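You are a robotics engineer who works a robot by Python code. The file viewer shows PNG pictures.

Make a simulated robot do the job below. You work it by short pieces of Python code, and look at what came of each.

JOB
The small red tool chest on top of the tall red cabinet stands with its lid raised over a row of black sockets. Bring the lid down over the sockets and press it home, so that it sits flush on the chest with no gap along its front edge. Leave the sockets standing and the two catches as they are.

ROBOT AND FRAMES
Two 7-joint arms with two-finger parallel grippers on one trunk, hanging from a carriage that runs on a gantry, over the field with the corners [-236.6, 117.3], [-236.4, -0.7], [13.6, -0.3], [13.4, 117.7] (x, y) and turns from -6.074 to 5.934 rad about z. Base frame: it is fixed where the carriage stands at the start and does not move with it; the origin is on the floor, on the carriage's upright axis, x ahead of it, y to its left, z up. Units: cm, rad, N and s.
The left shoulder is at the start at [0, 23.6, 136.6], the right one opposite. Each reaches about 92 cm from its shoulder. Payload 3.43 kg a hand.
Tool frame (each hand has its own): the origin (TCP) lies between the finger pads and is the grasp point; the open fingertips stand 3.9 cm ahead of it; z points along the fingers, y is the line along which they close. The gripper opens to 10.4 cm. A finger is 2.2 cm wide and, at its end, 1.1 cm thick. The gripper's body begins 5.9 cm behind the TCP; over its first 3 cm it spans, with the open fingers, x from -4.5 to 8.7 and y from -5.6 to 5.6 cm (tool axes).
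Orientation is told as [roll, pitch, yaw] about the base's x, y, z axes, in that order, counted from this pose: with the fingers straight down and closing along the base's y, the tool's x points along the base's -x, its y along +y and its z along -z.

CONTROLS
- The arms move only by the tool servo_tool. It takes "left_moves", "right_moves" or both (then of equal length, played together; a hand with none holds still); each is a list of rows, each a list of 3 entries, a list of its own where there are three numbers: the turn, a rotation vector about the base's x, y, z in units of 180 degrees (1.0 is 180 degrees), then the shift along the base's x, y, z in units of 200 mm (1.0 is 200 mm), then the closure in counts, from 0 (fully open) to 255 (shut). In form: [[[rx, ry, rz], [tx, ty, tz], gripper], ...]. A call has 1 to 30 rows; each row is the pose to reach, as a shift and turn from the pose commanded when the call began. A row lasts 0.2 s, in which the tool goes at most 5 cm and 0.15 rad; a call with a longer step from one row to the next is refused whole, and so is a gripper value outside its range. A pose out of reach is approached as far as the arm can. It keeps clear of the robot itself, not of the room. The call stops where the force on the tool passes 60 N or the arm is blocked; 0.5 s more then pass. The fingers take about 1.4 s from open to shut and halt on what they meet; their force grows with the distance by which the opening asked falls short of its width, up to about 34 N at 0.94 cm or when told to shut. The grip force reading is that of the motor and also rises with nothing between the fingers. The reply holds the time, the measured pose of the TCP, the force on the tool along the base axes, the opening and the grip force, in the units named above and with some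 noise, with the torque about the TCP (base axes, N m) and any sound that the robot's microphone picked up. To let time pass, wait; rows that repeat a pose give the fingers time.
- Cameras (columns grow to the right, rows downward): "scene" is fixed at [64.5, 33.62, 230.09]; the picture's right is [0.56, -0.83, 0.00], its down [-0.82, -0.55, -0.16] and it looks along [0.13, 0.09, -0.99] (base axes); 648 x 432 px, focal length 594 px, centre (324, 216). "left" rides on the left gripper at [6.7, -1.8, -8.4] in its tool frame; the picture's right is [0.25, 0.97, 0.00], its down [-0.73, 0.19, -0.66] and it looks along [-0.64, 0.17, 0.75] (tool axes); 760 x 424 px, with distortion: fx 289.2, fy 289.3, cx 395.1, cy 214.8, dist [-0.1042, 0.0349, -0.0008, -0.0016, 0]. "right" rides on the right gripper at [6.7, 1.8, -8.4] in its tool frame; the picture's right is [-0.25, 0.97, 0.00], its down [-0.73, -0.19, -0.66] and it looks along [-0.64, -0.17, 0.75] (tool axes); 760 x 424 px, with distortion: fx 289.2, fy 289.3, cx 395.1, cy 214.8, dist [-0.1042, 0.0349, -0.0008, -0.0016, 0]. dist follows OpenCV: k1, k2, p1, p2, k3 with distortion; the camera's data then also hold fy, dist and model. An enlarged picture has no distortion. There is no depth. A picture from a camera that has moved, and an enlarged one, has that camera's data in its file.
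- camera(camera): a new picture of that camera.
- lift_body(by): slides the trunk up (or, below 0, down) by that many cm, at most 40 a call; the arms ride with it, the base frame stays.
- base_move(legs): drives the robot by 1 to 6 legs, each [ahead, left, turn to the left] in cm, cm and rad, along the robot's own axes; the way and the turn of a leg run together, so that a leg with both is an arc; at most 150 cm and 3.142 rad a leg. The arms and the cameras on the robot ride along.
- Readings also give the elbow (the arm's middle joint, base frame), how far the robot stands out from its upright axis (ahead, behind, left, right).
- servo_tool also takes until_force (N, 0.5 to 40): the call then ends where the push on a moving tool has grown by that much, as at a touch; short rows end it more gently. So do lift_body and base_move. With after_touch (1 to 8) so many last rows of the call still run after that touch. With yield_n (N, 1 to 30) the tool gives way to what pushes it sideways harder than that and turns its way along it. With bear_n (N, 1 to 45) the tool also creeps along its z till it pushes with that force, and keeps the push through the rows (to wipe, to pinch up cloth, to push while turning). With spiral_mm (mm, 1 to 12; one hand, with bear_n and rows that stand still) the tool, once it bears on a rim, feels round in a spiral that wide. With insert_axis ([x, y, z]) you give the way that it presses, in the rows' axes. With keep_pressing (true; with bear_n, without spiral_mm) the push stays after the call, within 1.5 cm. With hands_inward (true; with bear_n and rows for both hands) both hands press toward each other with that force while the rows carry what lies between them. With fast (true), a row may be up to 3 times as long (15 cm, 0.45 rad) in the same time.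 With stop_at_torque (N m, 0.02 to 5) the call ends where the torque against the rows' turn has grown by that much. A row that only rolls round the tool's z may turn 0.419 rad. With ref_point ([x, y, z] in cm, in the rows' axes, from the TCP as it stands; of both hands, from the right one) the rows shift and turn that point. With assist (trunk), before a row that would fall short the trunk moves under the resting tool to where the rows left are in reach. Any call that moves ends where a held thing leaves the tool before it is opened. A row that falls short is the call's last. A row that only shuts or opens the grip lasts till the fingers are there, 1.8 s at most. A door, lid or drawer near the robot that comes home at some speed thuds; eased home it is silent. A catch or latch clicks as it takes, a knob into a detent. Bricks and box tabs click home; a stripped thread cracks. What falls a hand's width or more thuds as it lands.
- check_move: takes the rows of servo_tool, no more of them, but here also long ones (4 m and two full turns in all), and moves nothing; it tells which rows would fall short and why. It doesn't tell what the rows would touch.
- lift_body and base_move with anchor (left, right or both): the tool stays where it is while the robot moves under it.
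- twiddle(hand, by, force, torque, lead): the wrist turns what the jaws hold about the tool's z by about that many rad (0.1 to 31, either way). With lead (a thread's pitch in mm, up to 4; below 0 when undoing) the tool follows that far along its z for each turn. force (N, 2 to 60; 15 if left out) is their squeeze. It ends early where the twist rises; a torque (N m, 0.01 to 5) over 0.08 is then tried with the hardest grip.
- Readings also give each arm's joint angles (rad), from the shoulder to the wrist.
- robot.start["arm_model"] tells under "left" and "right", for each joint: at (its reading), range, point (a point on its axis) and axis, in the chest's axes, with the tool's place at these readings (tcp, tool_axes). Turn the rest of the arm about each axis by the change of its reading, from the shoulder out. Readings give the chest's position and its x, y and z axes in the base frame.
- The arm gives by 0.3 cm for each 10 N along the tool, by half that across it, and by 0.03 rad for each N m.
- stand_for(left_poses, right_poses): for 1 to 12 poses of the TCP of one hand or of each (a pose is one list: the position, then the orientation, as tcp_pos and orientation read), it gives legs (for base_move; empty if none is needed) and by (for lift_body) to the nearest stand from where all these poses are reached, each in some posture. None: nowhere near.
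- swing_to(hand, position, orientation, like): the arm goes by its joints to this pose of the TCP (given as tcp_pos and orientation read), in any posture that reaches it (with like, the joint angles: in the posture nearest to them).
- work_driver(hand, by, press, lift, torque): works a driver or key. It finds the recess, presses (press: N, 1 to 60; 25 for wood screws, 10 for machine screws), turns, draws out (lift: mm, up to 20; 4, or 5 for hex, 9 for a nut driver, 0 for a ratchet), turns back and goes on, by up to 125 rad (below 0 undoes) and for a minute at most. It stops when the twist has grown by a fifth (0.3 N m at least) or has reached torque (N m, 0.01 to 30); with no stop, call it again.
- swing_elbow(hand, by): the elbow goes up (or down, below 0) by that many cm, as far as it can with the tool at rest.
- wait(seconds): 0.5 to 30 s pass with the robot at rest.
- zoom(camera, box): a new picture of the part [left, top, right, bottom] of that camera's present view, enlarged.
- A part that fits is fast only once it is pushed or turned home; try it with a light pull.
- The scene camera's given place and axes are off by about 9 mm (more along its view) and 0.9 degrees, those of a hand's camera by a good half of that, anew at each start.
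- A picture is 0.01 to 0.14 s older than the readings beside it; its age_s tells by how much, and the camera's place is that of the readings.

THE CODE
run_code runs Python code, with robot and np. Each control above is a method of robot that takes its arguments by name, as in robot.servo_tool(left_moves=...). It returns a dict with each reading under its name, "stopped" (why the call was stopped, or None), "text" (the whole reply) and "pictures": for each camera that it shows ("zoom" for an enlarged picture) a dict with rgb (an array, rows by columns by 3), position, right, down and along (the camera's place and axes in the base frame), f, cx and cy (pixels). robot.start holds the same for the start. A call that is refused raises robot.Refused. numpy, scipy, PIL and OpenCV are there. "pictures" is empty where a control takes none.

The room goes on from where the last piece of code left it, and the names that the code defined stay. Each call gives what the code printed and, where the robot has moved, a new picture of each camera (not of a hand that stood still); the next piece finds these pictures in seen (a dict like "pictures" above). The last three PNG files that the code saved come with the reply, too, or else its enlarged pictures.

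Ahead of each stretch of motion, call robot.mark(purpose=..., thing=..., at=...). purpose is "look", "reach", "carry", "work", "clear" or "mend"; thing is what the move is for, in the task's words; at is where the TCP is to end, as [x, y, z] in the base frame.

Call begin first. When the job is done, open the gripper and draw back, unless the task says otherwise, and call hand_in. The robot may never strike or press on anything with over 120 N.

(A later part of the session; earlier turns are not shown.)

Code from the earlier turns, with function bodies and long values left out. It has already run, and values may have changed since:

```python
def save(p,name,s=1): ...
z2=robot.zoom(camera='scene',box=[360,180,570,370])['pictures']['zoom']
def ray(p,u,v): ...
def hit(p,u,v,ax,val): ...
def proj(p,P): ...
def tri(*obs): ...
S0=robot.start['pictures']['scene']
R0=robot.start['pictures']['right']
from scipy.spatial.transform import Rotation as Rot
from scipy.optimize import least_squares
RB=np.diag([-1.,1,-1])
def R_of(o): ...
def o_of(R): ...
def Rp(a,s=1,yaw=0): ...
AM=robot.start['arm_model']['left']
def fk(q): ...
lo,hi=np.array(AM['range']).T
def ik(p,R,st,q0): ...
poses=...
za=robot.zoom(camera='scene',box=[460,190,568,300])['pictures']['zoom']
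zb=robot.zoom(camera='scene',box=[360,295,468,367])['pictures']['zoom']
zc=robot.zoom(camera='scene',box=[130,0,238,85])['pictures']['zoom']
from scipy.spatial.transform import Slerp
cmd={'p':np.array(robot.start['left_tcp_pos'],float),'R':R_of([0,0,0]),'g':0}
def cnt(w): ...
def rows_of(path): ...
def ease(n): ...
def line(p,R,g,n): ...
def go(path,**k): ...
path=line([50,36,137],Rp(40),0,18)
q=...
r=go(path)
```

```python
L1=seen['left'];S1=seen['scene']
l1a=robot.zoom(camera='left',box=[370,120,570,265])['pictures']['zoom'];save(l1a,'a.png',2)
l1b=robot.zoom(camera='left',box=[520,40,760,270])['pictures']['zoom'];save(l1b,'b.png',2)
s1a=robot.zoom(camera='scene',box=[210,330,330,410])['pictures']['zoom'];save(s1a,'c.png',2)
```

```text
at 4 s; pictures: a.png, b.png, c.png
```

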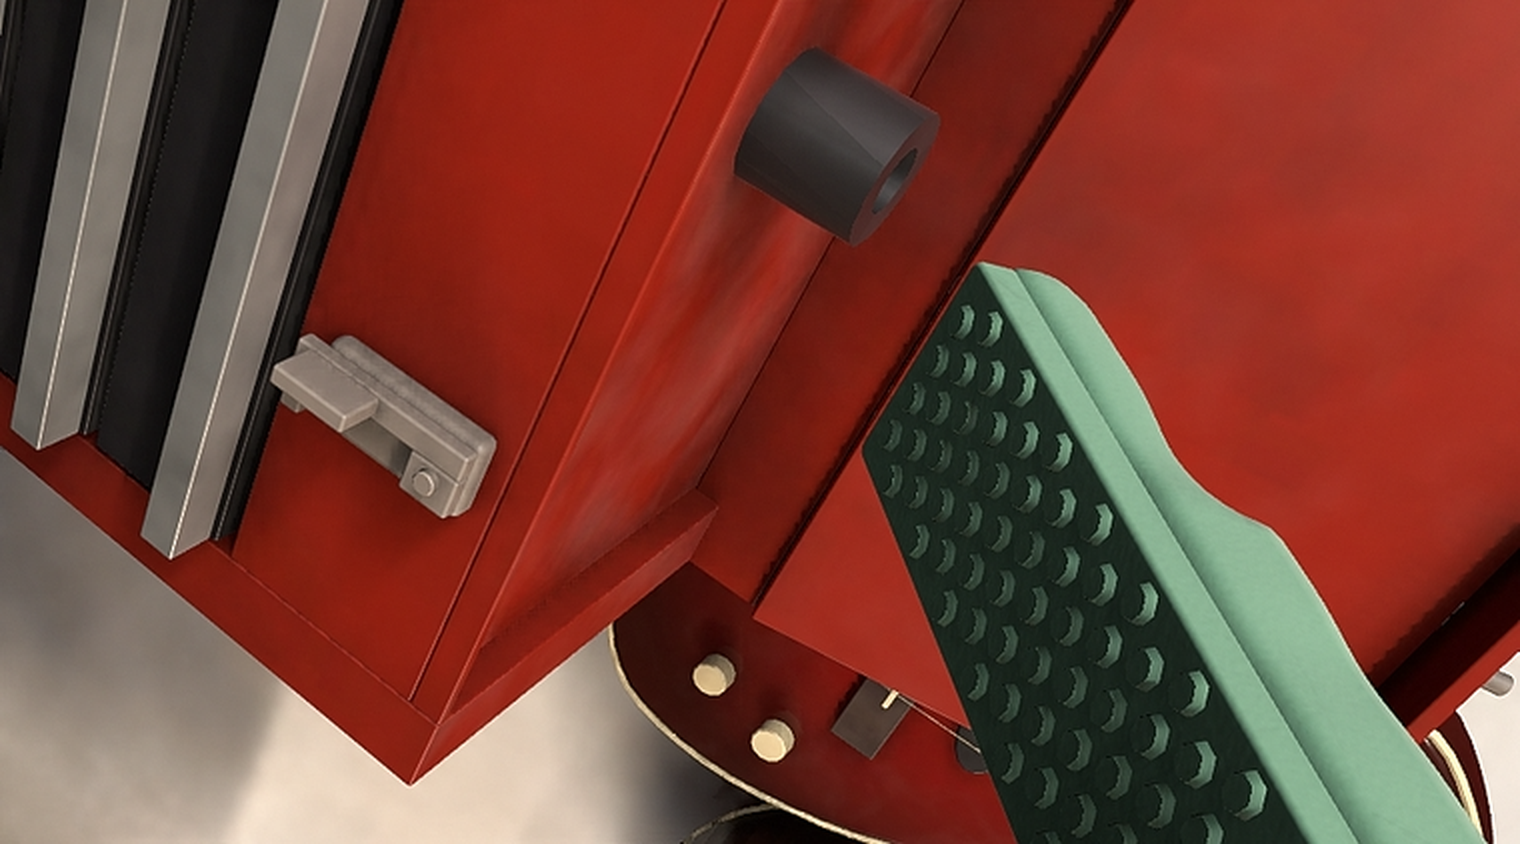

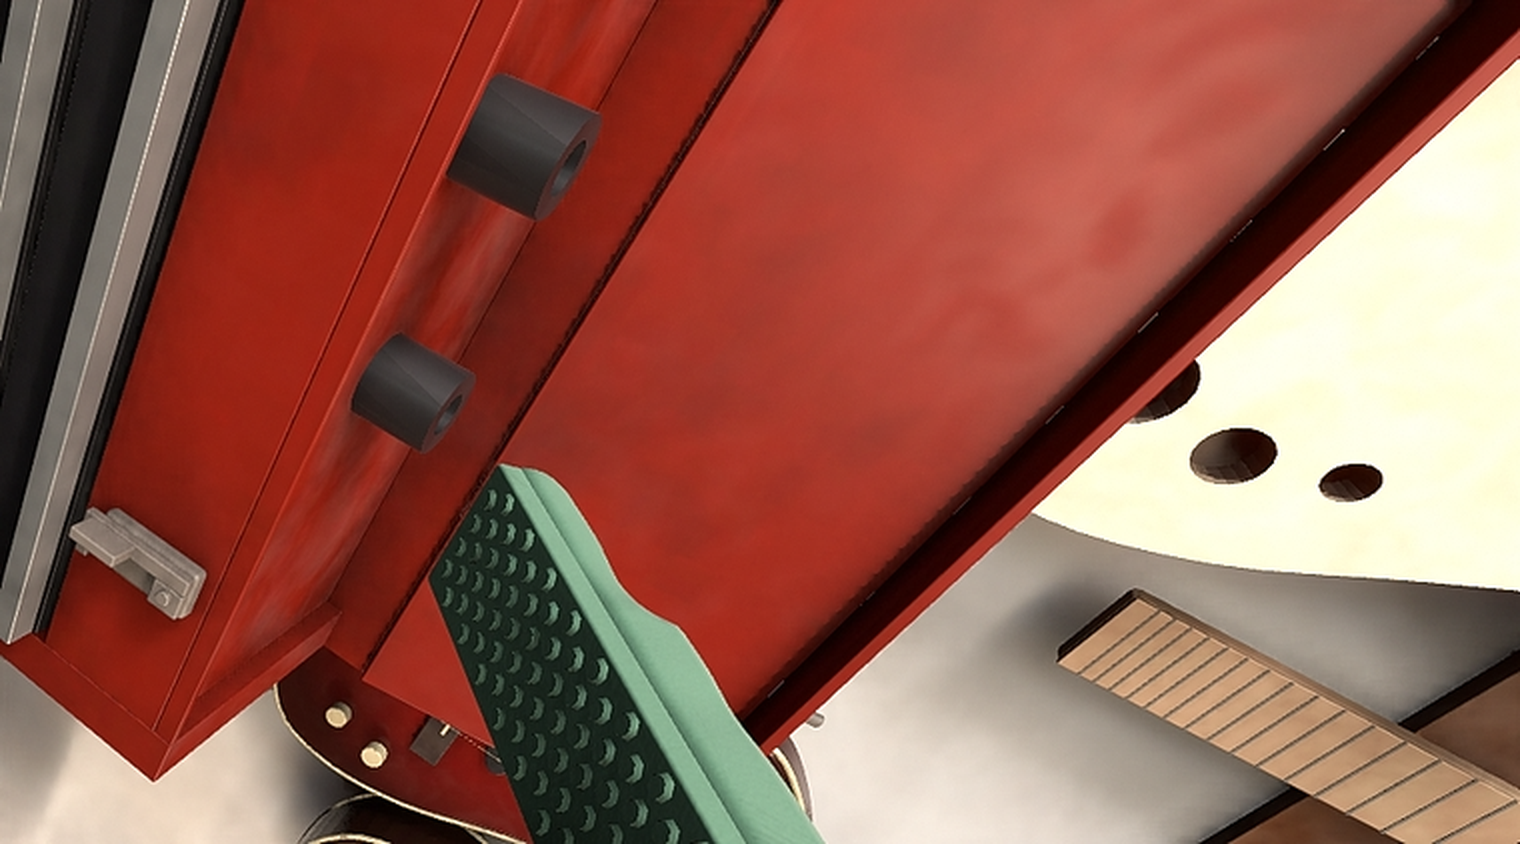

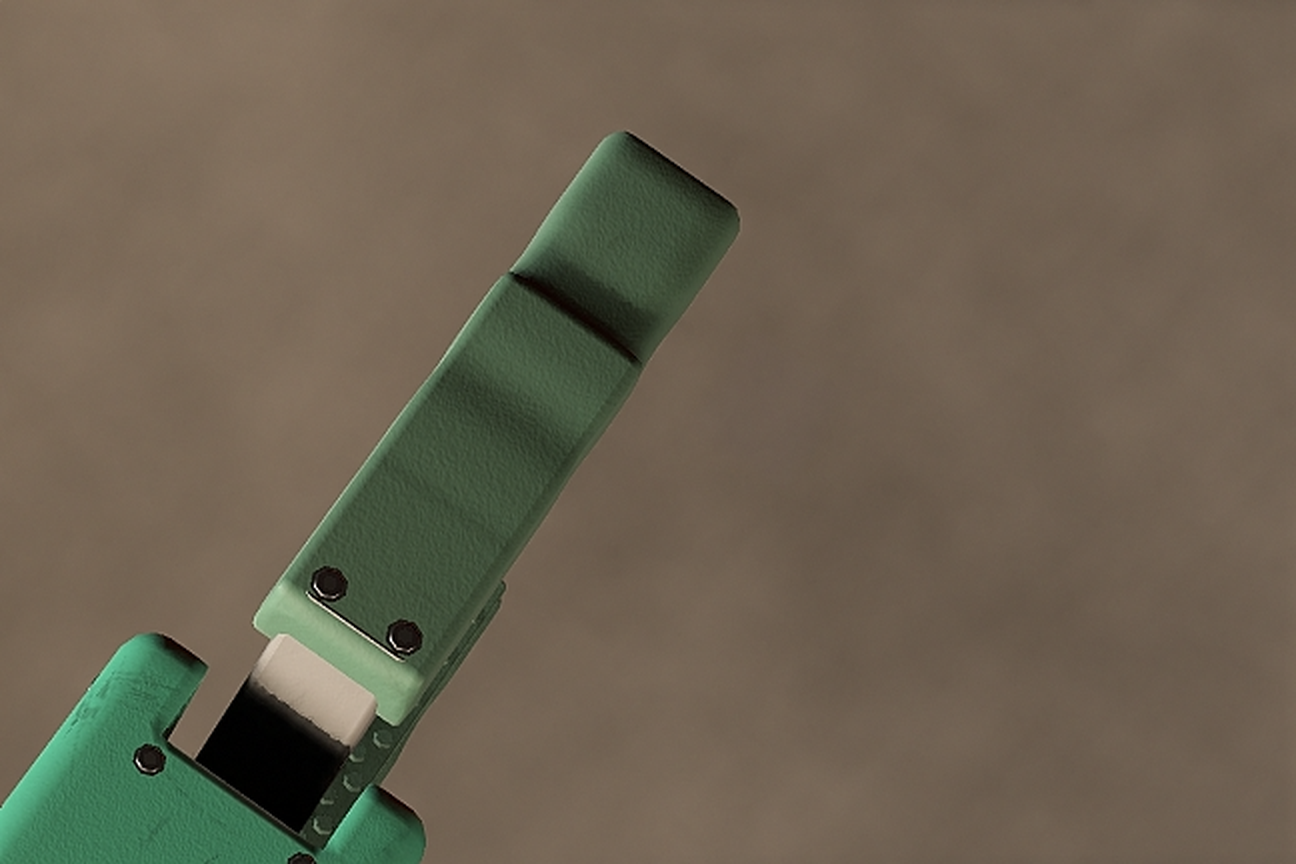

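```python
Rm=R_of(r['left_orientation']);pm=np.array(r['left_tcp_pos'])
tip=pm+Rm@np.array([0,5.7,3.85])
obs=hit(s1a,683/2,168/2,2,tip[2]);print('tip',tip,'seen',obs)
off=tip-obs
def cor(p,off=off):
    q=dict(p);q['position']=np.array(p['position'])+off;return q
# hand camera check: upper pad tip corners
for uv,pt in (((979,263),(1.1,5.2,3.9)),((863,453),(-1.1,5.2,3.9))):
    print('pad corner',uv,proj(l1a,pm+Rm@np.array(pt))*2)
h=lambda p,u,v:(p,u/2,v/2)
for c in (lambda p:p,cor):
    print('chestFR',tri(h(l1a,412,786),h(c(zb),1026,751)))
    print('chestFR in',tri(h(l1a,438,723),h(c(zb),876,649)))
    print('lidbotR',tri(h(l1a,753,617),h(c(za),526,710)))
    print('pin tip',tri(h(l1a,1508,686),h(c(za),432,193)))
    print('socket6',tri(h(l1a,895,180),(c(z2),119,194)))
    print('socket5',tri(h(l1b,570,166),(c(z2),9,152)))
    print('pull',tri(h(l1a,172,559),h(c(zb),685,703)))
```

```text
tip [ 56.54  35.93 138.87] seen [ 55.92  37.05 138.87]
pad corner (979, 263) [932.13 246.61]
pad corner (863, 453) [817.38 443.25]
chestFR (array([ 69.28,  13.19, 131.73]), [0.1, 0.1])
chestFR in (array([ 69.28,  15.56, 131.67]), [0.07, 0.07])
lidbotR (array([ 84.07,  13.03, 134.41]), [0.01, 0.01])
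pin tip (array([ 87.38,  22.35, 150.64]), [0.16, 0.16])
socket6 (array([ 75.02,  30.58, 133.73]), [0.25, 0.25])
socket5 (array([ 73.18,  38.71, 133.78]), [0.29, 0.29])
pull (array([ 67.45,  16.08, 124.2 ]), [0.08, 0.08])
chestFR (array([ 70.03,  12.13, 131.45]), [0.26, 0.26])
chestFR in (array([ 70.04,  14.53, 131.38]), [0.26, 0.26])
lidbotR (array([ 84.87,  12.12, 134.27]), [0.27, 0.27])
pin tip (array([ 88.11,  21.6 , 150.83]), [0.22, 0.22])
socket6 (array([ 75.81,  29.84, 133.52]), [0.17, 0.17])
socket5 (array([ 73.9 ,  38.11, 133.56]), [0.21, 0.21])
pull (array([ 68.21,  15.01, 123.62]), [0.27, 0.27])
at 4 s; pictures: none, as the robot has not moved
```

```python
# hand camera offset from the two pads' tips (in tool axes)
l1c=robot.zoom(camera='left',box=[190,90,350,270])['pictures']['zoom'];save(l1c,'a.png',2)
es=[]
for uv,pt in (((979,263),(1.1,5.2,3.9)),((863,453),(-1.1,5.2,3.9))):
    o,d=ray(l1a,uv[0]/2,uv[1]/2);P=pm+Rm@np.array(pt);e=P-(o+d*((P-o)@d));es.append(e);print(Rm.T@e)
for uv,pt in (((291,108),(1.1,-5.2,3.9)),((290,150),(-1.1,-5.2,3.9))):
    o,d=ray(L1,*uv);P=pm+Rm@np.array(pt);e=P-(o+d*((P-o)@d));es.append(e);print(Rm.T@e)
eh=np.mean(es,0)*0.85;eh_t=Rm.T@eh;print(eh)
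def xz(*obs):
    A=[];b=[]
    for p,u,v in obs:
        o,d=ray(p,u,v);n=np.array([d[2],-d[0]]);n/=np.linalg.norm(n);A.append(n);b.append(n@o[[0,2]])
    return np.linalg.lstsq(np.array(A),np.array(b),rcond=None)[0]
A_,B_=cor(l1a,eh),cor(l1b,eh)
print('rim',xz(h(A_,412,786),h(cor(zb),1026,751)))
print('plate rear',xz(h(A_,753,617),h(cor(za),526,710)))
for uv in ((800,724),(1032,512),(1520,58)): print('lip low front',xz(h(B_,*uv),h(cor(za),866,565)))
print('lip low inner',xz(h(B_,1040,480),h(cor(za),852,575)))
print('plate/lip joint',[ (x,hit(*h(B_,1147,323),0,x)) for x in (88.5,89,89.5)])
print('lip outer',[hit(*h(cor(za),924,447),2,z) for z in (148.5,149,149.5)])
print('left end lip low front',hit(*h(cor(zc),341,77),2,149.5),'right',hit(*h(cor(za),866,565),2,149.5))
for uv in ((324,272),(419,309),(486,382),(581,419),(652,494),(750,531)): print('socket',hit(*h(cor(S0),*uv),2,133.2))
print('catch',hit(*h(cor(S0),305,330),2,129.5),hit(*h(cor(S0),780,653),2,129.5))
```

```text
[-0.05 -0.36  0.19]
[-0.11 -0.38  0.16]
[-0.01 -0.26 -0.07]
[-0.08 -0.27 -0.12]
[-0.15 -0.05 -0.23]
rim [ 69.86 131.27]
plate rear [ 84.77 134.05]
lip low front [ 86.91 149.91]
lip low front [ 86.87 150.06]
lip low front [ 86.85 150.12]
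lip low inner [ 86.74 149.49]
plate/lip joint [(88.5, array([ 88.5 ,  38.67, 148.71])), (89, array([ 89.  ,  38.63, 148.8 ])), (89.5, array([ 89.5 ,  38.58, 148.88]))]
lip outer [array([ 89.65,  11.54, 148.5 ]), array([ 89.5 ,  11.67, 149.  ]), array([ 89.35,  11.79, 149.5 ])]
left end lip low front [ 87.46  77.38 149.5 ] right [ 87.02  11.59 149.5 ]
socket [ 74.02  71.45 133.2 ]
socket [ 75.88  62.92 133.2 ]
socket [ 73.9   54.64 133.2 ]
socket [ 75.73  46.32 133.2 ]
socket [ 73.84  37.96 133.2 ]
socket [ 75.78  29.64 133.2 ]
catch [ 69.23  71.21 129.5 ] [ 69.07  21.9  129.5 ]
at 4 s; pictures: a.png
```

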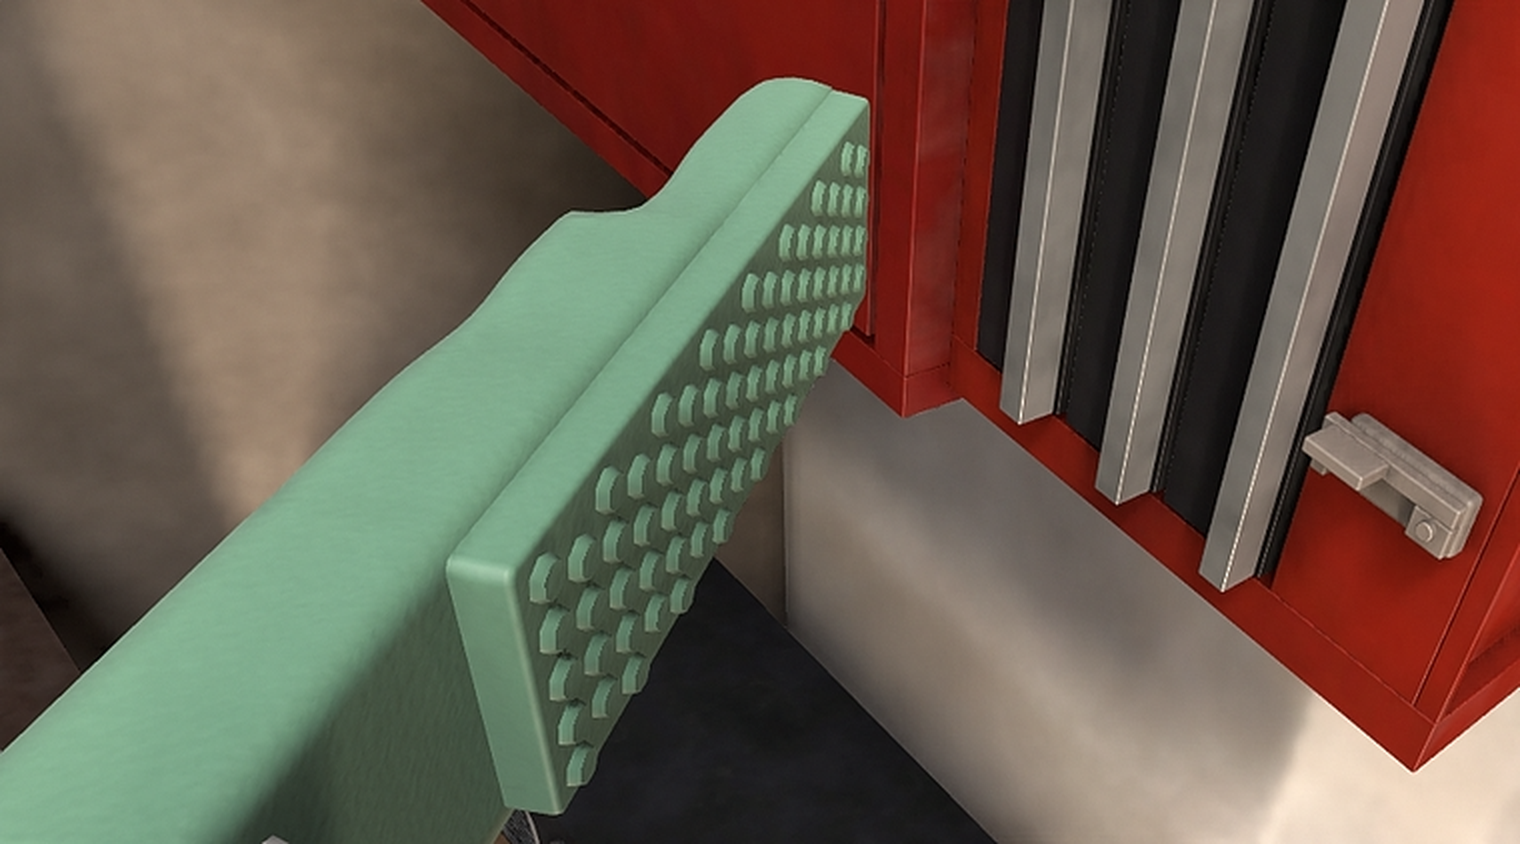

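```python
H=np.array([85.3,45.5,134.1])
def lidpt(th,u,n):
    t=np.radians(th);return H+u*np.array([-np.cos(t),0,np.sin(t)])+n*np.array([np.sin(t),0,np.cos(t)])
def hold(th,a,back=2.2):
    R=Rp(a);return lidpt(th,15.5,-1.55)-back*R[:,2],R
poses=[hold(106,72,7),hold(106,72),hold(80,58),hold(50,43),hold(20,28),hold(8,28),(np.array([63,45.5,137]),Rp(35)),(np.array([66,45.5,142]),Rp(50)),(np.array([69,45.5,138]),Rp(60))]
for st in ([13,22,0,18],[13,26,-0.3,16],[13,26,-0.3,20],[13,28,-0.25,18],[13,29,-0.3,18]):
    q=np.array(r['left_joint angles']);Rb=Rot.from_euler('z',st[2]).as_matrix();c=np.array([st[0],st[1],st[3]])
    print(st,'left hand',Rb@pm+c,'right hand',Rb@np.array(r['right_tcp_pos'])+c)
    for p,R in poses:
        q,e,P=ik(p,R,st,q);print('  ',p,q,round(e,2),'elbow',P[3],'wrist',P[5])
```

```text
[13, 22, 0, 18] left hand [ 62.93  57.91 154.96] right hand [ 53.2   24.38 133.03]
   [ 85.92  45.5  156.08] [-0.    1.63  0.02  0.45  2.34  2.24  0.77] 0.0 elbow [ 44.95  45.54 160.56] wrist [ 79.29  45.5  176.48]
   [ 87.4   45.5  151.52] [-0.    1.59 -0.03  0.47  2.41  2.13  0.84] 0.0 elbow [ 45.36  45.54 158.56] wrist [ 80.78  45.5  171.92]
   [ 79.92  45.5  150.96] [-0.    0.88  0.34  1.24  2.2   2.45  0.63] 0.0 elbow [ 41.93  45.54 142.25] wrist [ 68.55  45.5  169.15]
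   [ 72.54  45.5  146.48] [-0.    0.43  0.34  1.81  2.36  2.21  0.79] 0.0 elbow [ 33.84  45.54 131.06] wrist [ 56.85  45.5  161.11]
   [ 68.26  45.5  138.98] [-0.    0.04  0.2   2.16  2.67  1.58  1.11] 0.0 elbow [ 21.26  45.57 123.66] wrist [ 49.32  45.5  149.05]
   [ 67.79  45.5  135.76] [-0.   -0.02  0.16  2.18  2.72  1.47  1.15] 0.0 elbow [ 18.7   45.57 122.95] wrist [ 48.85  45.5  145.83]
   [ 63.   45.5 137. ] [-0.   -0.08  0.24  2.27  2.59  1.78  1.02] 0.0 elbow [ 18.09  45.57 123.14] wrist [ 45.43  45.5  149.3 ]
   [ 66.   45.5 142. ] [-0.    0.17  0.52  1.89  2.23  2.4   0.66] 0.0 elbow [ 28.92  45.55 128.6 ] wrist [ 52.21  45.5  158.43]
   [ 69.   45.5 138. ] [-0.    0.27  0.5   1.67  2.17  2.49  0.6 ] 0.0 elbow [ 31.28  45.55 130.05] wrist [ 58.28  45.5  156.58]
[13, 26, -0.3, 16] left hand [ 71.31  45.55 152.96] right hand [ 52.11  16.39 131.03]
   [ 85.92  45.5  156.08] [0.25 1.14 0.64 0.56 1.94 2.74 0.43] 0.0 elbow [ 49.69  47.01 152.95] wrist [ 79.29  45.5  176.48]
   [ 87.4   45.5  151.52] [0.25 1.08 0.54 0.67 2.04 2.62 0.53] 0.0 elbow [ 50.15  47.03 149.73] wrist [ 80.78  45.5  171.92]
   [ 79.92  45.5  150.96] [0.24 0.56 0.83 1.18 1.96 2.69 0.46] 0.0 elbow [ 45.03  46.97 139.54] wrist [ 68.55  45.5  169.15]
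   [ 72.54  45.5  146.48] [0.22 0.15 0.71 1.83 2.18 2.38 0.71] 0.0 elbow [ 37.04  47.13 128.9 ] wrist [ 56.85  45.5  161.11]
   [ 68.26  45.5  138.98] [ 0.2  -0.23  0.44  2.27  2.54  1.67  1.13] 0.0 elbow [ 23.2   48.2  121.79] wrist [ 49.32  45.5  149.05]
   [ 67.79  45.5  135.76] [ 0.2  -0.3   0.37  2.3   2.59  1.54  1.19] 0.0 elbow [ 20.18  48.51 121.3 ] wrist [ 48.85  45.5  145.83]
   [ 63.   45.5 137. ] [ 0.18 -0.38  0.49  2.37  2.46  1.84  1.06] 0.0 elbow [ 19.5   48.59 121.91] wrist [ 45.43  45.5  149.3 ]
   [ 66.   45.5 142. ] [ 0.21 -0.24  1.01  1.84  2.12  2.47  0.66] 0.0 elbow [ 30.02  47.59 127.84] wrist [ 52.21  45.5  158.43]
   [ 69.   45.5 138. ] [ 0.22 -0.15  1.03  1.61  2.06  2.56  0.59] 0.0 elbow [ 32.29  47.56 129.13] wrist [ 58.28  45.5  156.58]
[13, 26, -0.3, 20] left hand [ 71.31  45.55 156.96] right hand [ 52.11  16.39 135.03]
   [ 85.92  45.5  156.08] [0.25 1.01 0.65 0.66 1.97 2.7  0.46] 0.0 elbow [ 49.39  47.03 153.33] wrist [ 79.29  45.5  176.48]
   [ 87.4   45.5  151.52] [0.25 0.97 0.55 0.75 2.09 2.56 0.58] 0.0 elbow [ 49.63  47.05 150.47] wrist [ 80.78  45.5  171.92]
   [ 79.92  45.5  150.96] [0.24 0.48 0.76 1.29 2.05 2.59 0.55] 0.0 elbow [ 43.89  47.04 140.48] wrist [ 68.55  45.5  169.15]
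   [ 72.54  45.5  146.48] [0.22 0.07 0.64 1.9  2.28 2.24 0.81] 0.0 elbow [ 34.48  47.34 130.64] wrist [ 56.85  45.5  161.11]
   [ 68.26  45.5  138.98] [ 0.2  -0.31  0.38  2.28  2.61  1.51  1.21] 0.0 elbow [ 19.99  48.53 125.33] wrist [ 49.32  45.5  149.05]
   [ 67.79  45.5  135.76] [ 0.2  -0.36  0.32  2.29  2.65  1.38  1.27] 0.0 elbow [ 17.31  48.82 125.17] wrist [ 48.85  45.5  145.83]
   [ 63.   45.5 137. ] [ 0.18 -0.45  0.41  2.38  2.54  1.66  1.16] 0.0 elbow [ 16.03  49.01 125.73] wrist [ 45.43  45.5  149.3 ]
   [ 66.   45.5 142. ] [ 0.21 -0.26  0.85  1.95  2.22  2.33  0.76] 0.0 elbow [ 27.81  47.8  129.59] wrist [ 52.21  45.5  158.43]
   [ 69.   45.5 138. ] [ 0.22 -0.16  0.87  1.72  2.16  2.44  0.69] 0.0 elbow [ 30.69  47.68 130.75] wrist [ 58.28  45.5  156.58]
[13, 28, -0.25, 18] left hand [ 70.26  50.44 154.96] right hand [ 52.54  20.36 133.03]
   [ 85.92  45.5  156.08] [0.16 1.16 0.53 0.63 1.99 2.67 0.52] 0.0 elbow [ 49.16  48.17 153.74] wrist [ 79.29  45.5  176.48]
   [ 87.4   45.5  151.52] [0.16 1.11 0.44 0.71 2.1  2.54 0.63] 0.0 elbow [ 49.44  48.21 150.87] wrist [ 80.78  45.5  171.92]
   [ 79.92  45.5  150.96] [0.14 0.59 0.71 1.25 2.   2.62 0.56] 0.0 elbow [ 44.21  48.12 140.29] wrist [ 68.55  45.5  169.15]
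   [ 72.54  45.5  146.48] [0.11 0.17 0.61 1.85 2.2  2.3  0.8 ] 0.0 elbow [ 35.59  48.49 129.94] wrist [ 56.85  45.5  161.11]
   [ 68.26  45.5  138.98] [ 0.08 -0.21  0.38  2.24  2.51  1.6   1.21] 0.0 elbow [ 21.85  50.33 123.46] wrist [ 49.32  45.5  149.05]
   [ 67.79  45.5  135.76] [ 0.07 -0.27  0.32  2.27  2.55  1.48  1.28] 0.0 elbow [ 19.1   50.81 123.05] wrist [ 48.85  45.5  145.83]
   [ 63.   45.5 137. ] [ 0.05 -0.35  0.42  2.35  2.43  1.77  1.15] 0.0 elbow [ 18.26  50.97 123.53] wrist [ 45.43  45.5  149.3 ]
   [ 66.   45.5 142. ] [ 0.09 -0.17  0.86  1.89  2.12  2.41  0.74] 0.0 elbow [ 29.22  49.19 128.59] wrist [ 52.21  45.5  158.43]
   [ 69.   45.5 138. ] [ 0.11 -0.07  0.87  1.66  2.08  2.51  0.67] 0.0 elbow [ 31.74  49.1  129.83] wrist [ 58.28  45.5  156.58]
[13, 29, -0.3, 18] left hand [ 71.31  48.55 154.96] right hand [ 52.11  19.39 133.03]
   [ 85.92  45.5  156.08] [0.2  1.09 0.63 0.62 1.94 2.72 0.49] 0.0 elbow [ 49.61  48.52 153.2 ] wrist [ 79.29  45.5  176.48]
   [ 87.4   45.5  151.52] [0.2  1.04 0.53 0.71 2.05 2.59 0.6 ] 0.0 elbow [ 49.95  48.56 150.17] wrist [ 80.78  45.5  171.92]
   [ 79.92  45.5  150.96] [0.18 0.53 0.78 1.24 1.97 2.64 0.55] 0.0 elbow [ 44.54  48.48 140.05] wrist [ 68.55  45.5  169.15]
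   [ 72.54  45.5  146.48] [0.14 0.12 0.66 1.86 2.17 2.31 0.8 ] 0.0 elbow [ 35.86  48.93 129.8 ] wrist [ 56.85  45.5  161.11]
   [ 68.26  45.5  138.98] [ 0.1  -0.26  0.4   2.26  2.48  1.6   1.23] 0.0 elbow [ 21.95  51.13 123.52] wrist [ 49.32  45.5  149.05]
   [ 67.79  45.5  135.76] [ 0.09 -0.32  0.34  2.28  2.52  1.48  1.3 ] 0.0 elbow [ 19.17  51.7  123.18] wrist [ 48.85  45.5  145.83]
   [ 63.   45.5 137. ] [ 0.07 -0.4   0.44  2.36  2.4   1.77  1.18] 0.0 elbow [ 18.29  51.93 123.72] wrist [ 45.43  45.5  149.3 ]
   [ 66.   45.5 142. ] [ 0.11 -0.23  0.91  1.89  2.1   2.41  0.76] 0.0 elbow [ 29.22  49.8  128.68] wrist [ 52.21  45.5  158.43]
   [ 69.   45.5 138. ] [ 0.14 -0.14  0.93  1.66  2.07  2.51  0.69] 0.0 elbow [ 31.77  49.67 129.88] wrist [ 58.28  45.5  156.58]
at 4 s; pictures: none, as the robot has not moved
```

```python
robot.mark(purpose='reach',thing='lid of the small red tool chest',at=[70.2,46.4,157])
r=robot.lift_body(by=20);print(r['stopped'],r['left_tcp_pos'])
if not r['stopped']:
    th=-0.25;D=np.array([12.8,23.7,0]);v=Rot.from_euler('z',-th/2).apply(D)*(th/2)/np.sin(th/2)
    r=robot.base_move(legs=[[float(v[0]),float(v[1]),th]]);print(r['text'])
```

```text
None [50.0, 36.0, 157.05]
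t: 11.3
left_tcp_pos: [54.9, 38.83, 157.1]
left_orientation: [0.874, -0.004, -1.633]
left_wrist_force: [-0.4, 0.2, -0.1]
left_torque: [0.01, -0.01, -0.01]
left_width: 10.42
left_grip_force: 0.0
left_joint angles: [0.351, 0.161, 0.974, 1.644, 2.452, 2.487, 0.471]
left_elbow: [22.2, 35.45, 137.04]
right_tcp_pos: [43.06, 6.21, 135.0]
right_orientation: [0.0, -0.001, -0.067]
right_wrist_force: [0.1, -0.4, -0.2]
right_torque: [0.0, -0.02, -0.01]
right_width: 10.39
right_grip_force: 0.1
right_joint angles: [-0.574, -0.229, 1.665, 0.623, 1.854, 2.852, 2.428]
right_elbow: [12.5, -11.14, 142.0]
trunk travel left (down, up): [-57.6, 6.4]
robot x, y, heading: [2.7, 6.17, -0.067]
stands out: [57.0, 11.2, 45.5, 33.4]
chest position: [2.67, 6.51, 156.13]
chest axes: [[0.9978, -0.0656, 0.0], [0.0656, 0.9978, 0.0], [0.0, 0.0, 1.0]]
stops so far: 1
stopped in leg 1: the robot was blocked (the scanner: something stands in the base's way); the commanded pose is now the measured one
at 11 s; pictures: scene, right, left
```

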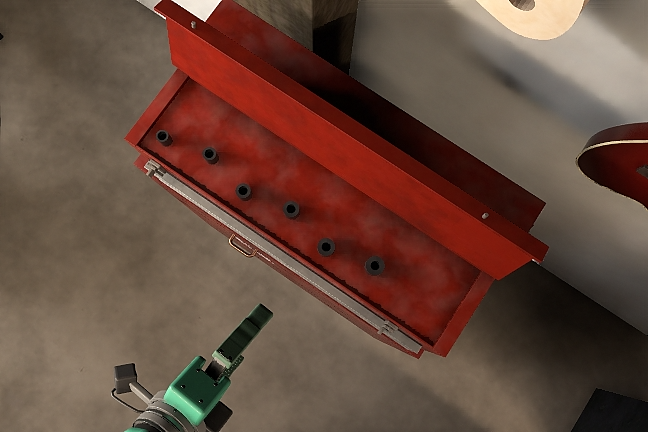

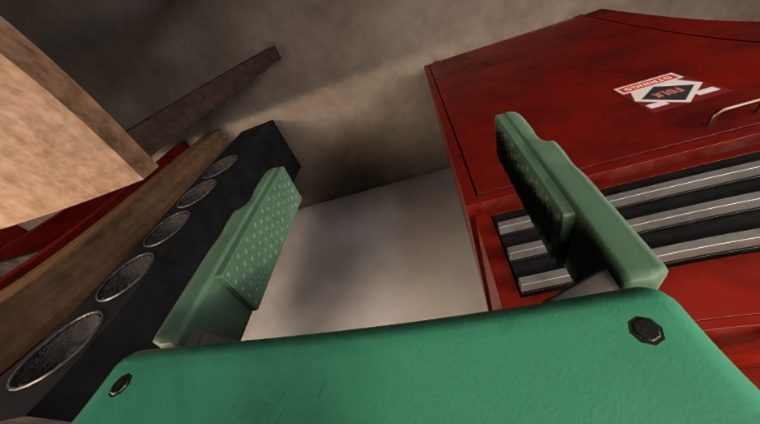

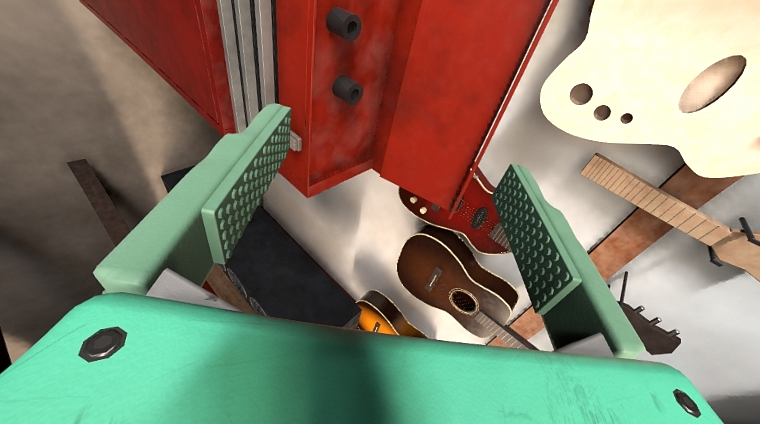

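```python
L2=seen['left'];S2=seen['scene'];R2=seen['right']
cmd['p']=np.array(r['left_tcp_pos'],float);cmd['R']=R_of(r['left_orientation'])
def P6(p,R): return list(map(float,p))+o_of(R).tolist()
for y in (45.5,38,30):
  for a0 in (72,60,50):
    H[1]=y
    poses=[hold(106,a0,7),hold(106,a0),hold(80,min(a0,58)),hold(50,43),hold(20,28),hold(8,28),(np.array([63,y,137]),Rp(35)),(np.array([69,y,138]),Rp(60))]
    print(y,a0,robot.stand_for(left_poses=[P6(*p) for p in poses])['text'].replace('\n',' '))
H[1]=45.5
save(R2,'a.png',2);save(L2,'b.png',2)
```

```text
45.5 72 legs: [[11.22, -4.3, 0.0], [0.0, 0.0, -0.524]] by: 0.0
45.5 60 legs: [[11.22, -4.3, 0.0], [0.0, 0.0, -0.524]] by: 0.0
45.5 50 legs: [[11.22, -4.3, 0.0], [0.0, 0.0, -0.262]] by: 0.0
38 72 legs: [[11.22, -4.3, 0.0], [0.0, 0.0, -0.524]] by: 0.0
38 60 legs: [[11.22, -4.3, 0.0], [0.0, 0.0, -0.262]] by: 0.0
38 50 legs: [[11.22, -4.3, 0.0], [0.0, 0.0, -0.262]] by: 0.0
30 72 legs: [[11.22, -4.3, 0.0], [0.0, 0.0, -0.524]] by: 0.0
30 60 legs: [[11.22, -4.3, 0.0], [0.0, 0.0, -0.262]] by: 0.0
30 50 legs: [[11.05, -1.78, 0.0]] by: 0.0
at 11 s; pictures: scene, a.png, b.png
```

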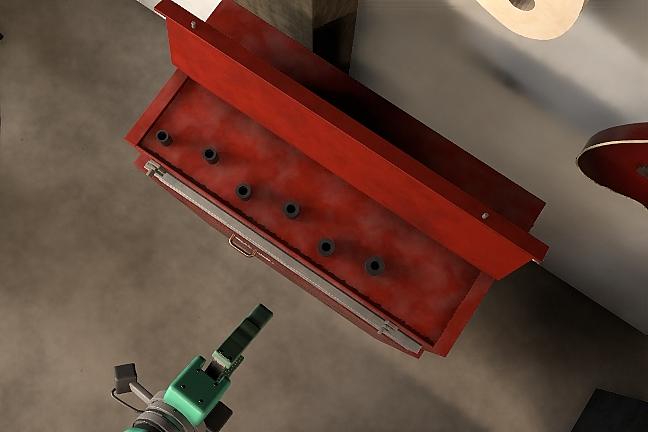

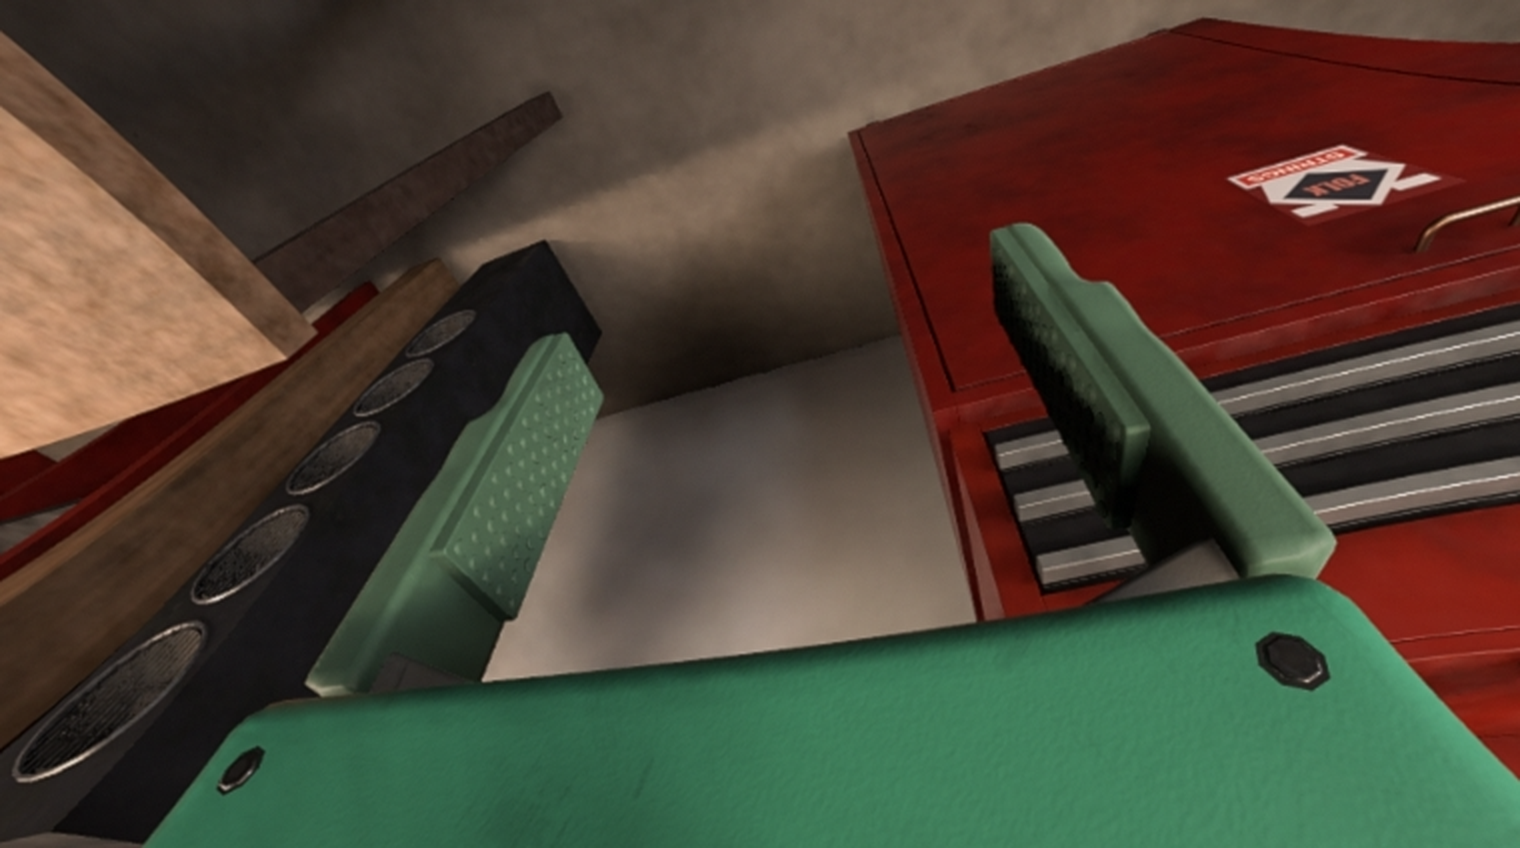

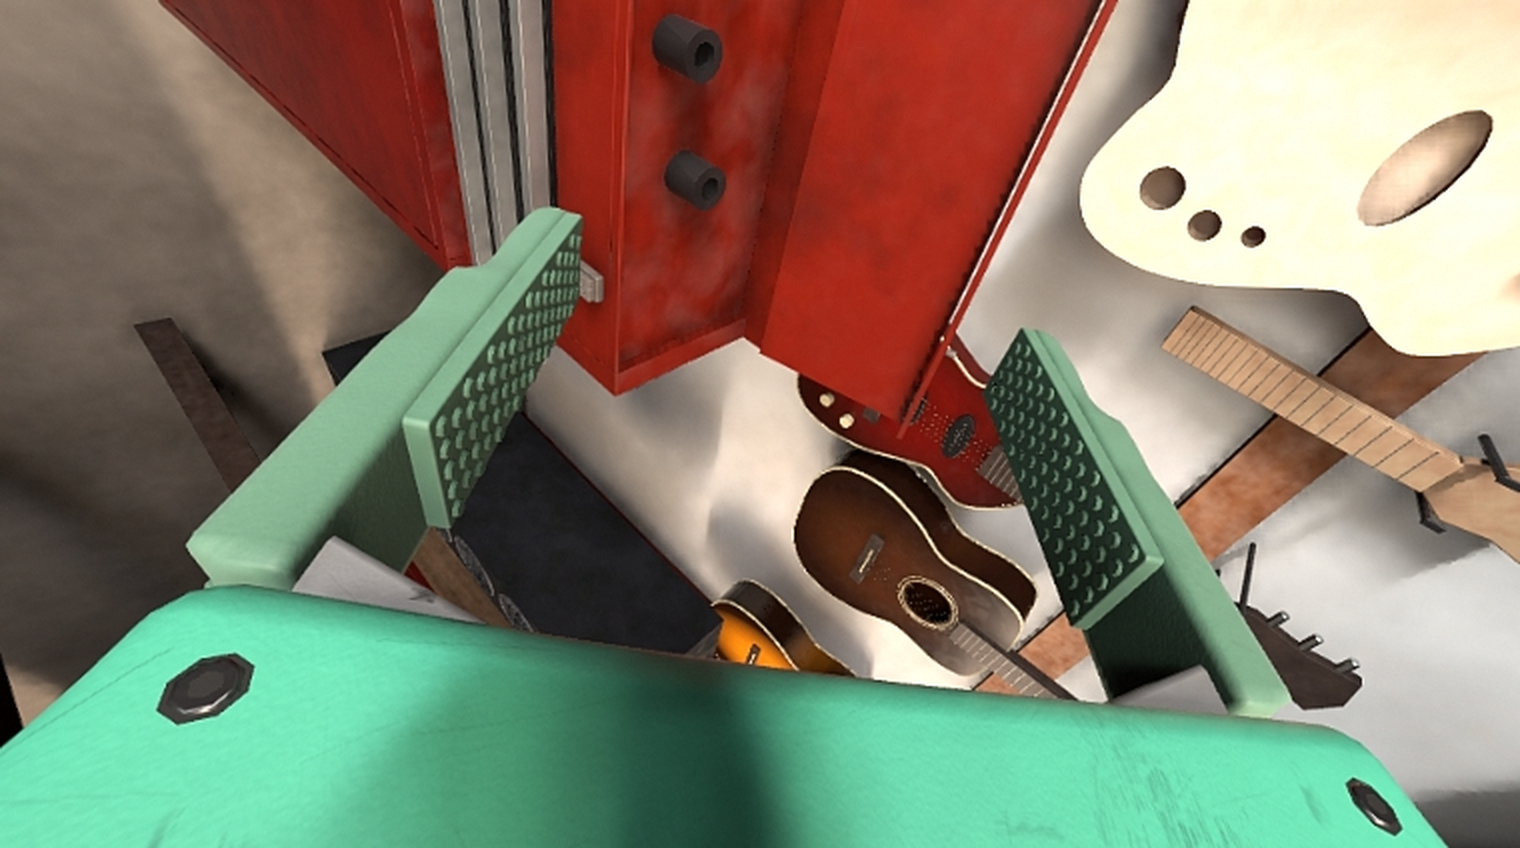

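```python
print('plank',tri(h(R0,181,449),h(R2,318,332)),tri(h(R0,122,495),h(R2,287,358)))
print('speaker foot',tri(h(R0,520,265),h(R2,546,240)),hit(*h(R2,546,240),2,0))
print('speaker top',tri(h(cor(S0),1195,777),h(L2,722,617)))
print('speaker cone',tri(h(R0,235,545),h(R2,333,457)))
A2=cor(L2,cmd['R']@eh_t)
print('rim',tri(h(A2,615,395),h(A_,412,786),h(cor(zb),1026,751)))
print('rear',tri(h(A2,761,353),h(A_,753,617),h(cor(za),526,710)))
print('lipA',tri(h(A2,901,437),h(cor(za),866,565)))
H[1]=45
poses=[hold(106,70,7),hold(106,70),hold(80,58),hold(50,43),hold(20,28),hold(8,28),(np.array([63,45,137]),Rp(35)),(np.array([66,45,142]),Rp(50)),(np.array([69,45,138]),Rp(60))]
for st in ([13.2,1.8,-0.35,19.6],[13.2,1.8,-0.47,19.6],[13.2,1.8,-0.59,19.6]):
    q=np.array(r['left_joint angles']);Rb=Rot.from_euler('z',st[2]).as_matrix();c=np.array([st[0],st[1],st[3]])
    print(st,'left hand',Rb@pm+c,'right hand',Rb@np.array([40.2,2.4,115])+c)
    for p,R in poses:
        q,e,P=ik(p,R,st,q);print('  ',p,q,round(e,2),'elbow',P[3],'wrist',P[5])
```

```text
plank (array([ 49.16, -48.47,  92.99]), [0.02, 0.02]) (array([ 49.2 , -48.87,  97.62]), [0.02, 0.02])
speaker foot (array([ 71.39, -68.26,   4.2 ]), [0.12, 0.12]) [ 72.38 -70.69   0.  ]
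speaker top (array([ 74.68,  -5.67, 146.33]), [2.85, 2.85])
speaker cone (array([ 70.54, -79.21,  80.76]), [0.07, 0.07])
rim (array([ 70.18,  12.12, 131.2 ]), [0.37, 0.04, 0.39])
rear (array([ 85.07,  12.14, 134.16]), [0.45, 0.16, 0.42])
lipA (array([ 87.12,  12.05, 150.09]), [0.41, 0.41])
[13.2, 1.8, -0.35, 19.6] left hand [ 72.42  18.41 156.56] right hand [ 51.79  -9.73 134.6 ]
   [ 85.69  45.   156.  ] [0.7  1.1  0.54 0.66 2.21 2.59 0.23] 0.0 elbow [ 49.7   34.43 153.81] wrist [ 78.35  45.   176.16]
   [ 87.33  45.   151.49] [0.69 1.06 0.46 0.72 2.32 2.45 0.34] 0.0 elbow [ 49.96  34.23 151.29] wrist [ 79.99  45.   171.65]
   [ 79.92  45.   150.96] [0.77 0.6  0.67 1.21 2.35 2.55 0.27] 0.0 elbow [ 44.76  34.41 141.69] wrist [ 68.55  45.   169.15]
   [ 72.54  45.   146.48] [0.88 0.2  0.61 1.75 2.73 2.25 0.47] 0.0 elbow [ 36.25  32.81 131.8 ] wrist [ 56.85  45.   161.11]
   [ 68.26  45.   138.98] [ 0.88  0.28 -0.23  2.45  2.86  1.92  0.65] 5.01 elbow [ 29.07  28.54 124.7 ] wrist [ 51.07  41.49 152.65]
   [ 67.79  45.   135.76] [ 0.86  0.2  -0.23  2.45  2.86  1.83  0.68] 6.02 elbow [ 27.09  27.22 124.12] wrist [ 51.11  40.74 150.06]
   [ 63  45 137] [ 1.    0.2  -0.23  2.53  2.86  2.1   0.48] 3.32 elbow [ 26.39  27.8  124.06] wrist [ 46.87  43.21 151.91]
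   [ 66  45 142] [ 0.95  0.46 -0.15  2.32  2.45  2.64  0.17] 0.0 elbow [ 34.24  32.77 127.45] wrist [ 52.21  45.   158.43]
   [ 69  45 138] [ 0.87  0.53 -0.18  2.16  2.23  2.75  0.05] 0.0 elbow [ 36.33  32.51 128.38] wrist [ 58.28  45.   156.58]
[13.2, 1.8, -0.47, 19.6] left hand [ 73.98  11.2  156.56] right hand [ 50.13 -14.27 134.6 ]
   [ 85.69  45.   156.  ] [0.86 0.98 0.71 0.65 2.15 2.68 0.13] 0.0 elbow [ 50.79  33.78 152.78] wrist [ 78.35  45.   176.16]
   [ 87.33  45.   151.49] [0.85 0.94 0.61 0.73 2.26 2.54 0.25] 0.0 elbow [ 51.12  33.59 150.01] wrist [ 79.99  45.   171.65]
   [ 79.92  45.   150.96] [0.93 0.5  0.79 1.21 2.33 2.61 0.21] 0.0 elbow [ 45.69  33.65 141.21] wrist [ 68.55  45.   169.15]
   [ 72.54  45.   146.48] [1.06 0.11 0.7  1.76 2.75 2.28 0.42] 0.0 elbow [ 37.17  31.76 131.61] wrist [ 56.85  45.   161.11]
   [ 68.26  45.   138.98] [ 1.06  0.26 -0.23  2.49  2.86  2.    0.58] 5.53 elbow [ 30.91  27.58 124.55] wrist [ 51.4   41.41 153.21]
   [ 67.79  45.   135.76] [ 1.04  0.19 -0.23  2.49  2.86  1.91  0.61] 6.59 elbow [ 29.    26.14 124.  ] wrist [ 51.51  40.7  150.71]
   [ 63  45 137] [ 1.19  0.18 -0.23  2.56  2.86  2.19  0.39] 3.77 elbow [ 28.34  26.75 123.98] wrist [ 47.13  43.26 152.38]
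   [ 66  45 142] [ 1.13  0.43 -0.14  2.36  2.43  2.72  0.07] 0.0 elbow [ 35.58  31.98 127.03] wrist [ 52.21  45.   158.43]
   [ 69  45 138] [ 1.04  0.48 -0.15  2.2   2.16  2.86 -0.08] 0.0 elbow [ 37.6   31.67 127.81] wrist [ 58.28  45.   156.58]
[13.2, 1.8, -0.59, 19.6] left hand [ 74.67   3.86 156.56] right hand [ 47.94 -18.57 134.6 ]
   [ 85.69  45.   156.  ] [1.02 0.88 0.86 0.61 2.11 2.74 0.05] 0.0 elbow [ 51.6   32.86 152.3 ] wrist [ 78.35  45.   176.16]
   [ 87.33  45.   151.49] [1.   0.83 0.75 0.72 2.22 2.6  0.17] 0.0 elbow [ 52.03  32.7  149.31] wrist [ 79.99  45.   171.65]
   [ 79.92  45.   150.96] [1.1  0.41 0.91 1.19 2.33 2.65 0.15] 0.0 elbow [ 46.45  32.65 141.02] wrist [ 68.55  45.   169.15]
   [ 72.54  45.   146.48] [1.25 0.03 0.78 1.75 2.78 2.31 0.37] 0.0 elbow [ 38.04  30.46 131.66] wrist [ 56.85  45.   161.11]
   [ 68.26  45.   138.98] [ 1.26  0.26 -0.23  2.52  2.86  2.09  0.5 ] 6.11 elbow [ 32.95  26.61 124.54] wrist [ 51.75  41.42 153.86]
   [ 67.79  45.   135.76] [ 1.24  0.19 -0.23  2.52  2.86  2.01  0.52] 7.22 elbow [ 31.16  25.07 124.  ] wrist [ 51.92  40.8  151.46]
   [ 63  45 137] [ 1.4   0.17 -0.2   2.57  2.86  2.29  0.29] 4.2 elbow [ 30.47  25.75 123.99] wrist [ 47.36  43.47 152.86]
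   [ 66  45 142] [ 1.33  0.36 -0.04  2.34  2.41  2.8  -0.03] 0.0 elbow [ 36.82  30.97 126.83] wrist [ 52.21  45.   158.43]
   [ 69  45 138] [ 1.23  0.23  0.28  2.02  2.19  2.86 -0.13] 0.0 elbow [ 38.21  30.17 128.12] wrist [ 58.28  45.   156.58]
at 11 s; pictures: none, as the robot has not moved
```

```python
def Rq(a,b=0): return Rp(a)@Rot.from_euler('y',np.radians(b)).as_matrix()
print(Rq(30,15)[:,2])
def hold(th,a,back=2.2,b=0):
    R=Rq(a,b);return lidpt(th,15.5,-1.55)-back*R[:,2],R
for st in ([13.2,3,-0.067,19.6],[13.2,3,-0.2,19.6]):
 for y in (31,34,42):
  for b in (0,12,22):
    H[1]=y
    poses=[hold(106,66,7,b),hold(106,66,2.2,b),hold(80,58,2.2,b),hold(50,45,2.2,b),hold(20,35,2.2,b),hold(8,35,2.2,b),(np.array([63,y,138]),Rq(40,b)),(np.array([66,y+3,142]),Rq(50,b)),(np.array([69,44,138]),Rq(60,b))]
    q=np.array(r['left_joint angles']);Q=[];E=[]
    for p,R in poses:
        q,e,P=ik(p,R,st,q);Q.append(q);E.append(e)
    Q=np.array(Q);print(st[2],y,b,'err',round(max(E),2),'j5',Q[:,4],'j6max',Q[:,5].max().round(2),'j3min',Q[:,2].min().round(2),'j4min',Q[:,3].min().round(2))
```

```text
[ 0.84  0.26 -0.48]
-0.067 31 0 err 0.0 j5 [2.28 2.37 2.27 2.44 2.71 2.76 2.64 2.42 2.44] j6max 2.42 j3min 0.33 j4min 0.71
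-0.067 31 12 err 0.0 j5 [2.03 2.14 2.02 2.16 2.39 2.43 2.34 2.16 2.25] j6max 2.38 j3min 0.34 j4min 0.7
-0.067 31 22 err 0.0 j5 [1.85 1.96 1.83 1.94 2.12 2.16 2.07 1.94 2.08] j6max 2.34 j3min 0.33 j4min 0.68
-0.067 34 0 err 0.0 j5 [2.31 2.4  2.3  2.49 2.77 2.82 2.71 2.47 2.44] j6max 2.41 j3min 0.32 j4min 0.7
-0.067 34 12 err 0.0 j5 [2.07 2.17 2.06 2.22 2.47 2.51 2.41 2.22 2.24] j6max 2.37 j3min 0.34 j4min 0.7
-0.067 34 22 err 0.0 j5 [1.88 1.99 1.87 2.   2.2  2.23 2.16 2.01 2.08] j6max 2.32 j3min 0.33 j4min 0.69
-0.067 42 0 err 1.48 j5 [2.41 2.49 2.41 2.62 2.86 2.86 2.81 2.5  2.33] j6max 2.53 j3min -0.23 j4min 0.64
-0.067 42 12 err 0.0 j5 [2.17 2.27 2.18 2.37 2.65 2.7  2.61 2.38 2.24] j6max 2.31 j3min 0.3 j4min 0.68
-0.067 42 22 err 0.0 j5 [1.98 2.09 2.   2.17 2.4  2.44 2.38 2.2  2.08] j6max 2.25 j3min 0.31 j4min 0.69
-0.2 31 0 err 0.0 j5 [2.17 2.28 2.2  2.41 2.72 2.77 2.66 2.42 2.43] j6max 2.53 j3min 0.42 j4min 0.78
-0.2 31 12 err 0.0 j5 [1.93 2.05 1.96 2.13 2.4  2.44 2.35 2.16 2.24] j6max 2.5 j3min 0.43 j4min 0.77
-0.2 31 22 err 0.0 j5 [1.75 1.87 1.77 1.91 2.12 2.16 2.08 1.94 2.08] j6max 2.45 j3min 0.44 j4min 0.76
-0.2 34 0 err 0.0 j5 [2.2  2.31 2.24 2.47 2.79 2.84 2.73 2.47 2.43] j6max 2.52 j3min 0.42 j4min 0.78
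-0.2 34 12 err 0.0 j5 [1.96 2.08 2.   2.2  2.48 2.52 2.43 2.22 2.24] j6max 2.48 j3min 0.42 j4min 0.77
-0.2 34 22 err 0.0 j5 [1.78 1.9  1.82 1.98 2.2  2.24 2.17 2.02 2.08] j6max 2.43 j3min 0.43 j4min 0.77
-0.2 42 0 err 1.71 j5 [2.3  2.4  2.35 2.61 2.86 2.86 2.83 2.46 2.27] j6max 2.64 j3min -0.23 j4min 0.73
-0.2 42 12 err 0.0 j5 [2.07 2.18 2.13 2.36 2.68 2.73 2.64 2.39 2.23] j6max 2.42 j3min 0.42 j4min 0.77
-0.2 42 22 err 0.0 j5 [1.9  2.01 1.96 2.16 2.42 2.46 2.41 2.21 2.07] j6max 2.36 j3min 0.42 j4min 0.78
at 11 s; pictures: none, as the robot has not moved
```

```python
robot.mark(purpose='reach',thing='lid of the small red tool chest',at=[65.4,35.7,157.1])
r=robot.base_move(legs=[[10.7,-2.2,0]]);print(r['text'])
cmd['p']=np.array(r['left_tcp_pos'],float);cmd['R']=R_of(r['left_orientation'])
```

```text
t: 12.7
left_tcp_pos: [65.56, 36.14, 156.94]
left_orientation: [0.874, -0.004, -1.631]
left_wrist_force: [0.3, 0.4, 0.5]
left_torque: [0.03, 0.02, 0.03]
left_width: 10.42
left_grip_force: 0.1
left_joint angles: [0.351, 0.161, 0.976, 1.644, 2.452, 2.487, 0.471]
left_elbow: [32.8, 32.45, 137.13]
right_tcp_pos: [53.59, 3.23, 135.01]
right_orientation: [0.0, -0.001, -0.067]
right_wrist_force: [1.0, -0.8, -0.3]
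right_torque: [-0.02, 0.02, 0.01]
right_width: 10.39
right_grip_force: 0.1
right_joint angles: [-0.574, -0.229, 1.665, 0.621, 1.854, 2.854, 2.428]
right_elbow: [23.11, -14.11, 142.29]
trunk travel left (down, up): [-57.6, 6.4]
robot x, y, heading: [13.49, 3.66, -0.068]
stands out: [57.0, 11.2, 45.5, 33.4]
chest position: [13.17, 3.52, 156.29]
chest axes: [[0.9978, -0.0656, 0.0], [0.0656, 0.9978, 0.0], [0.0, 0.0, 1.0]]
stops so far: 1
at 13 s; pictures: scene, right, left
```

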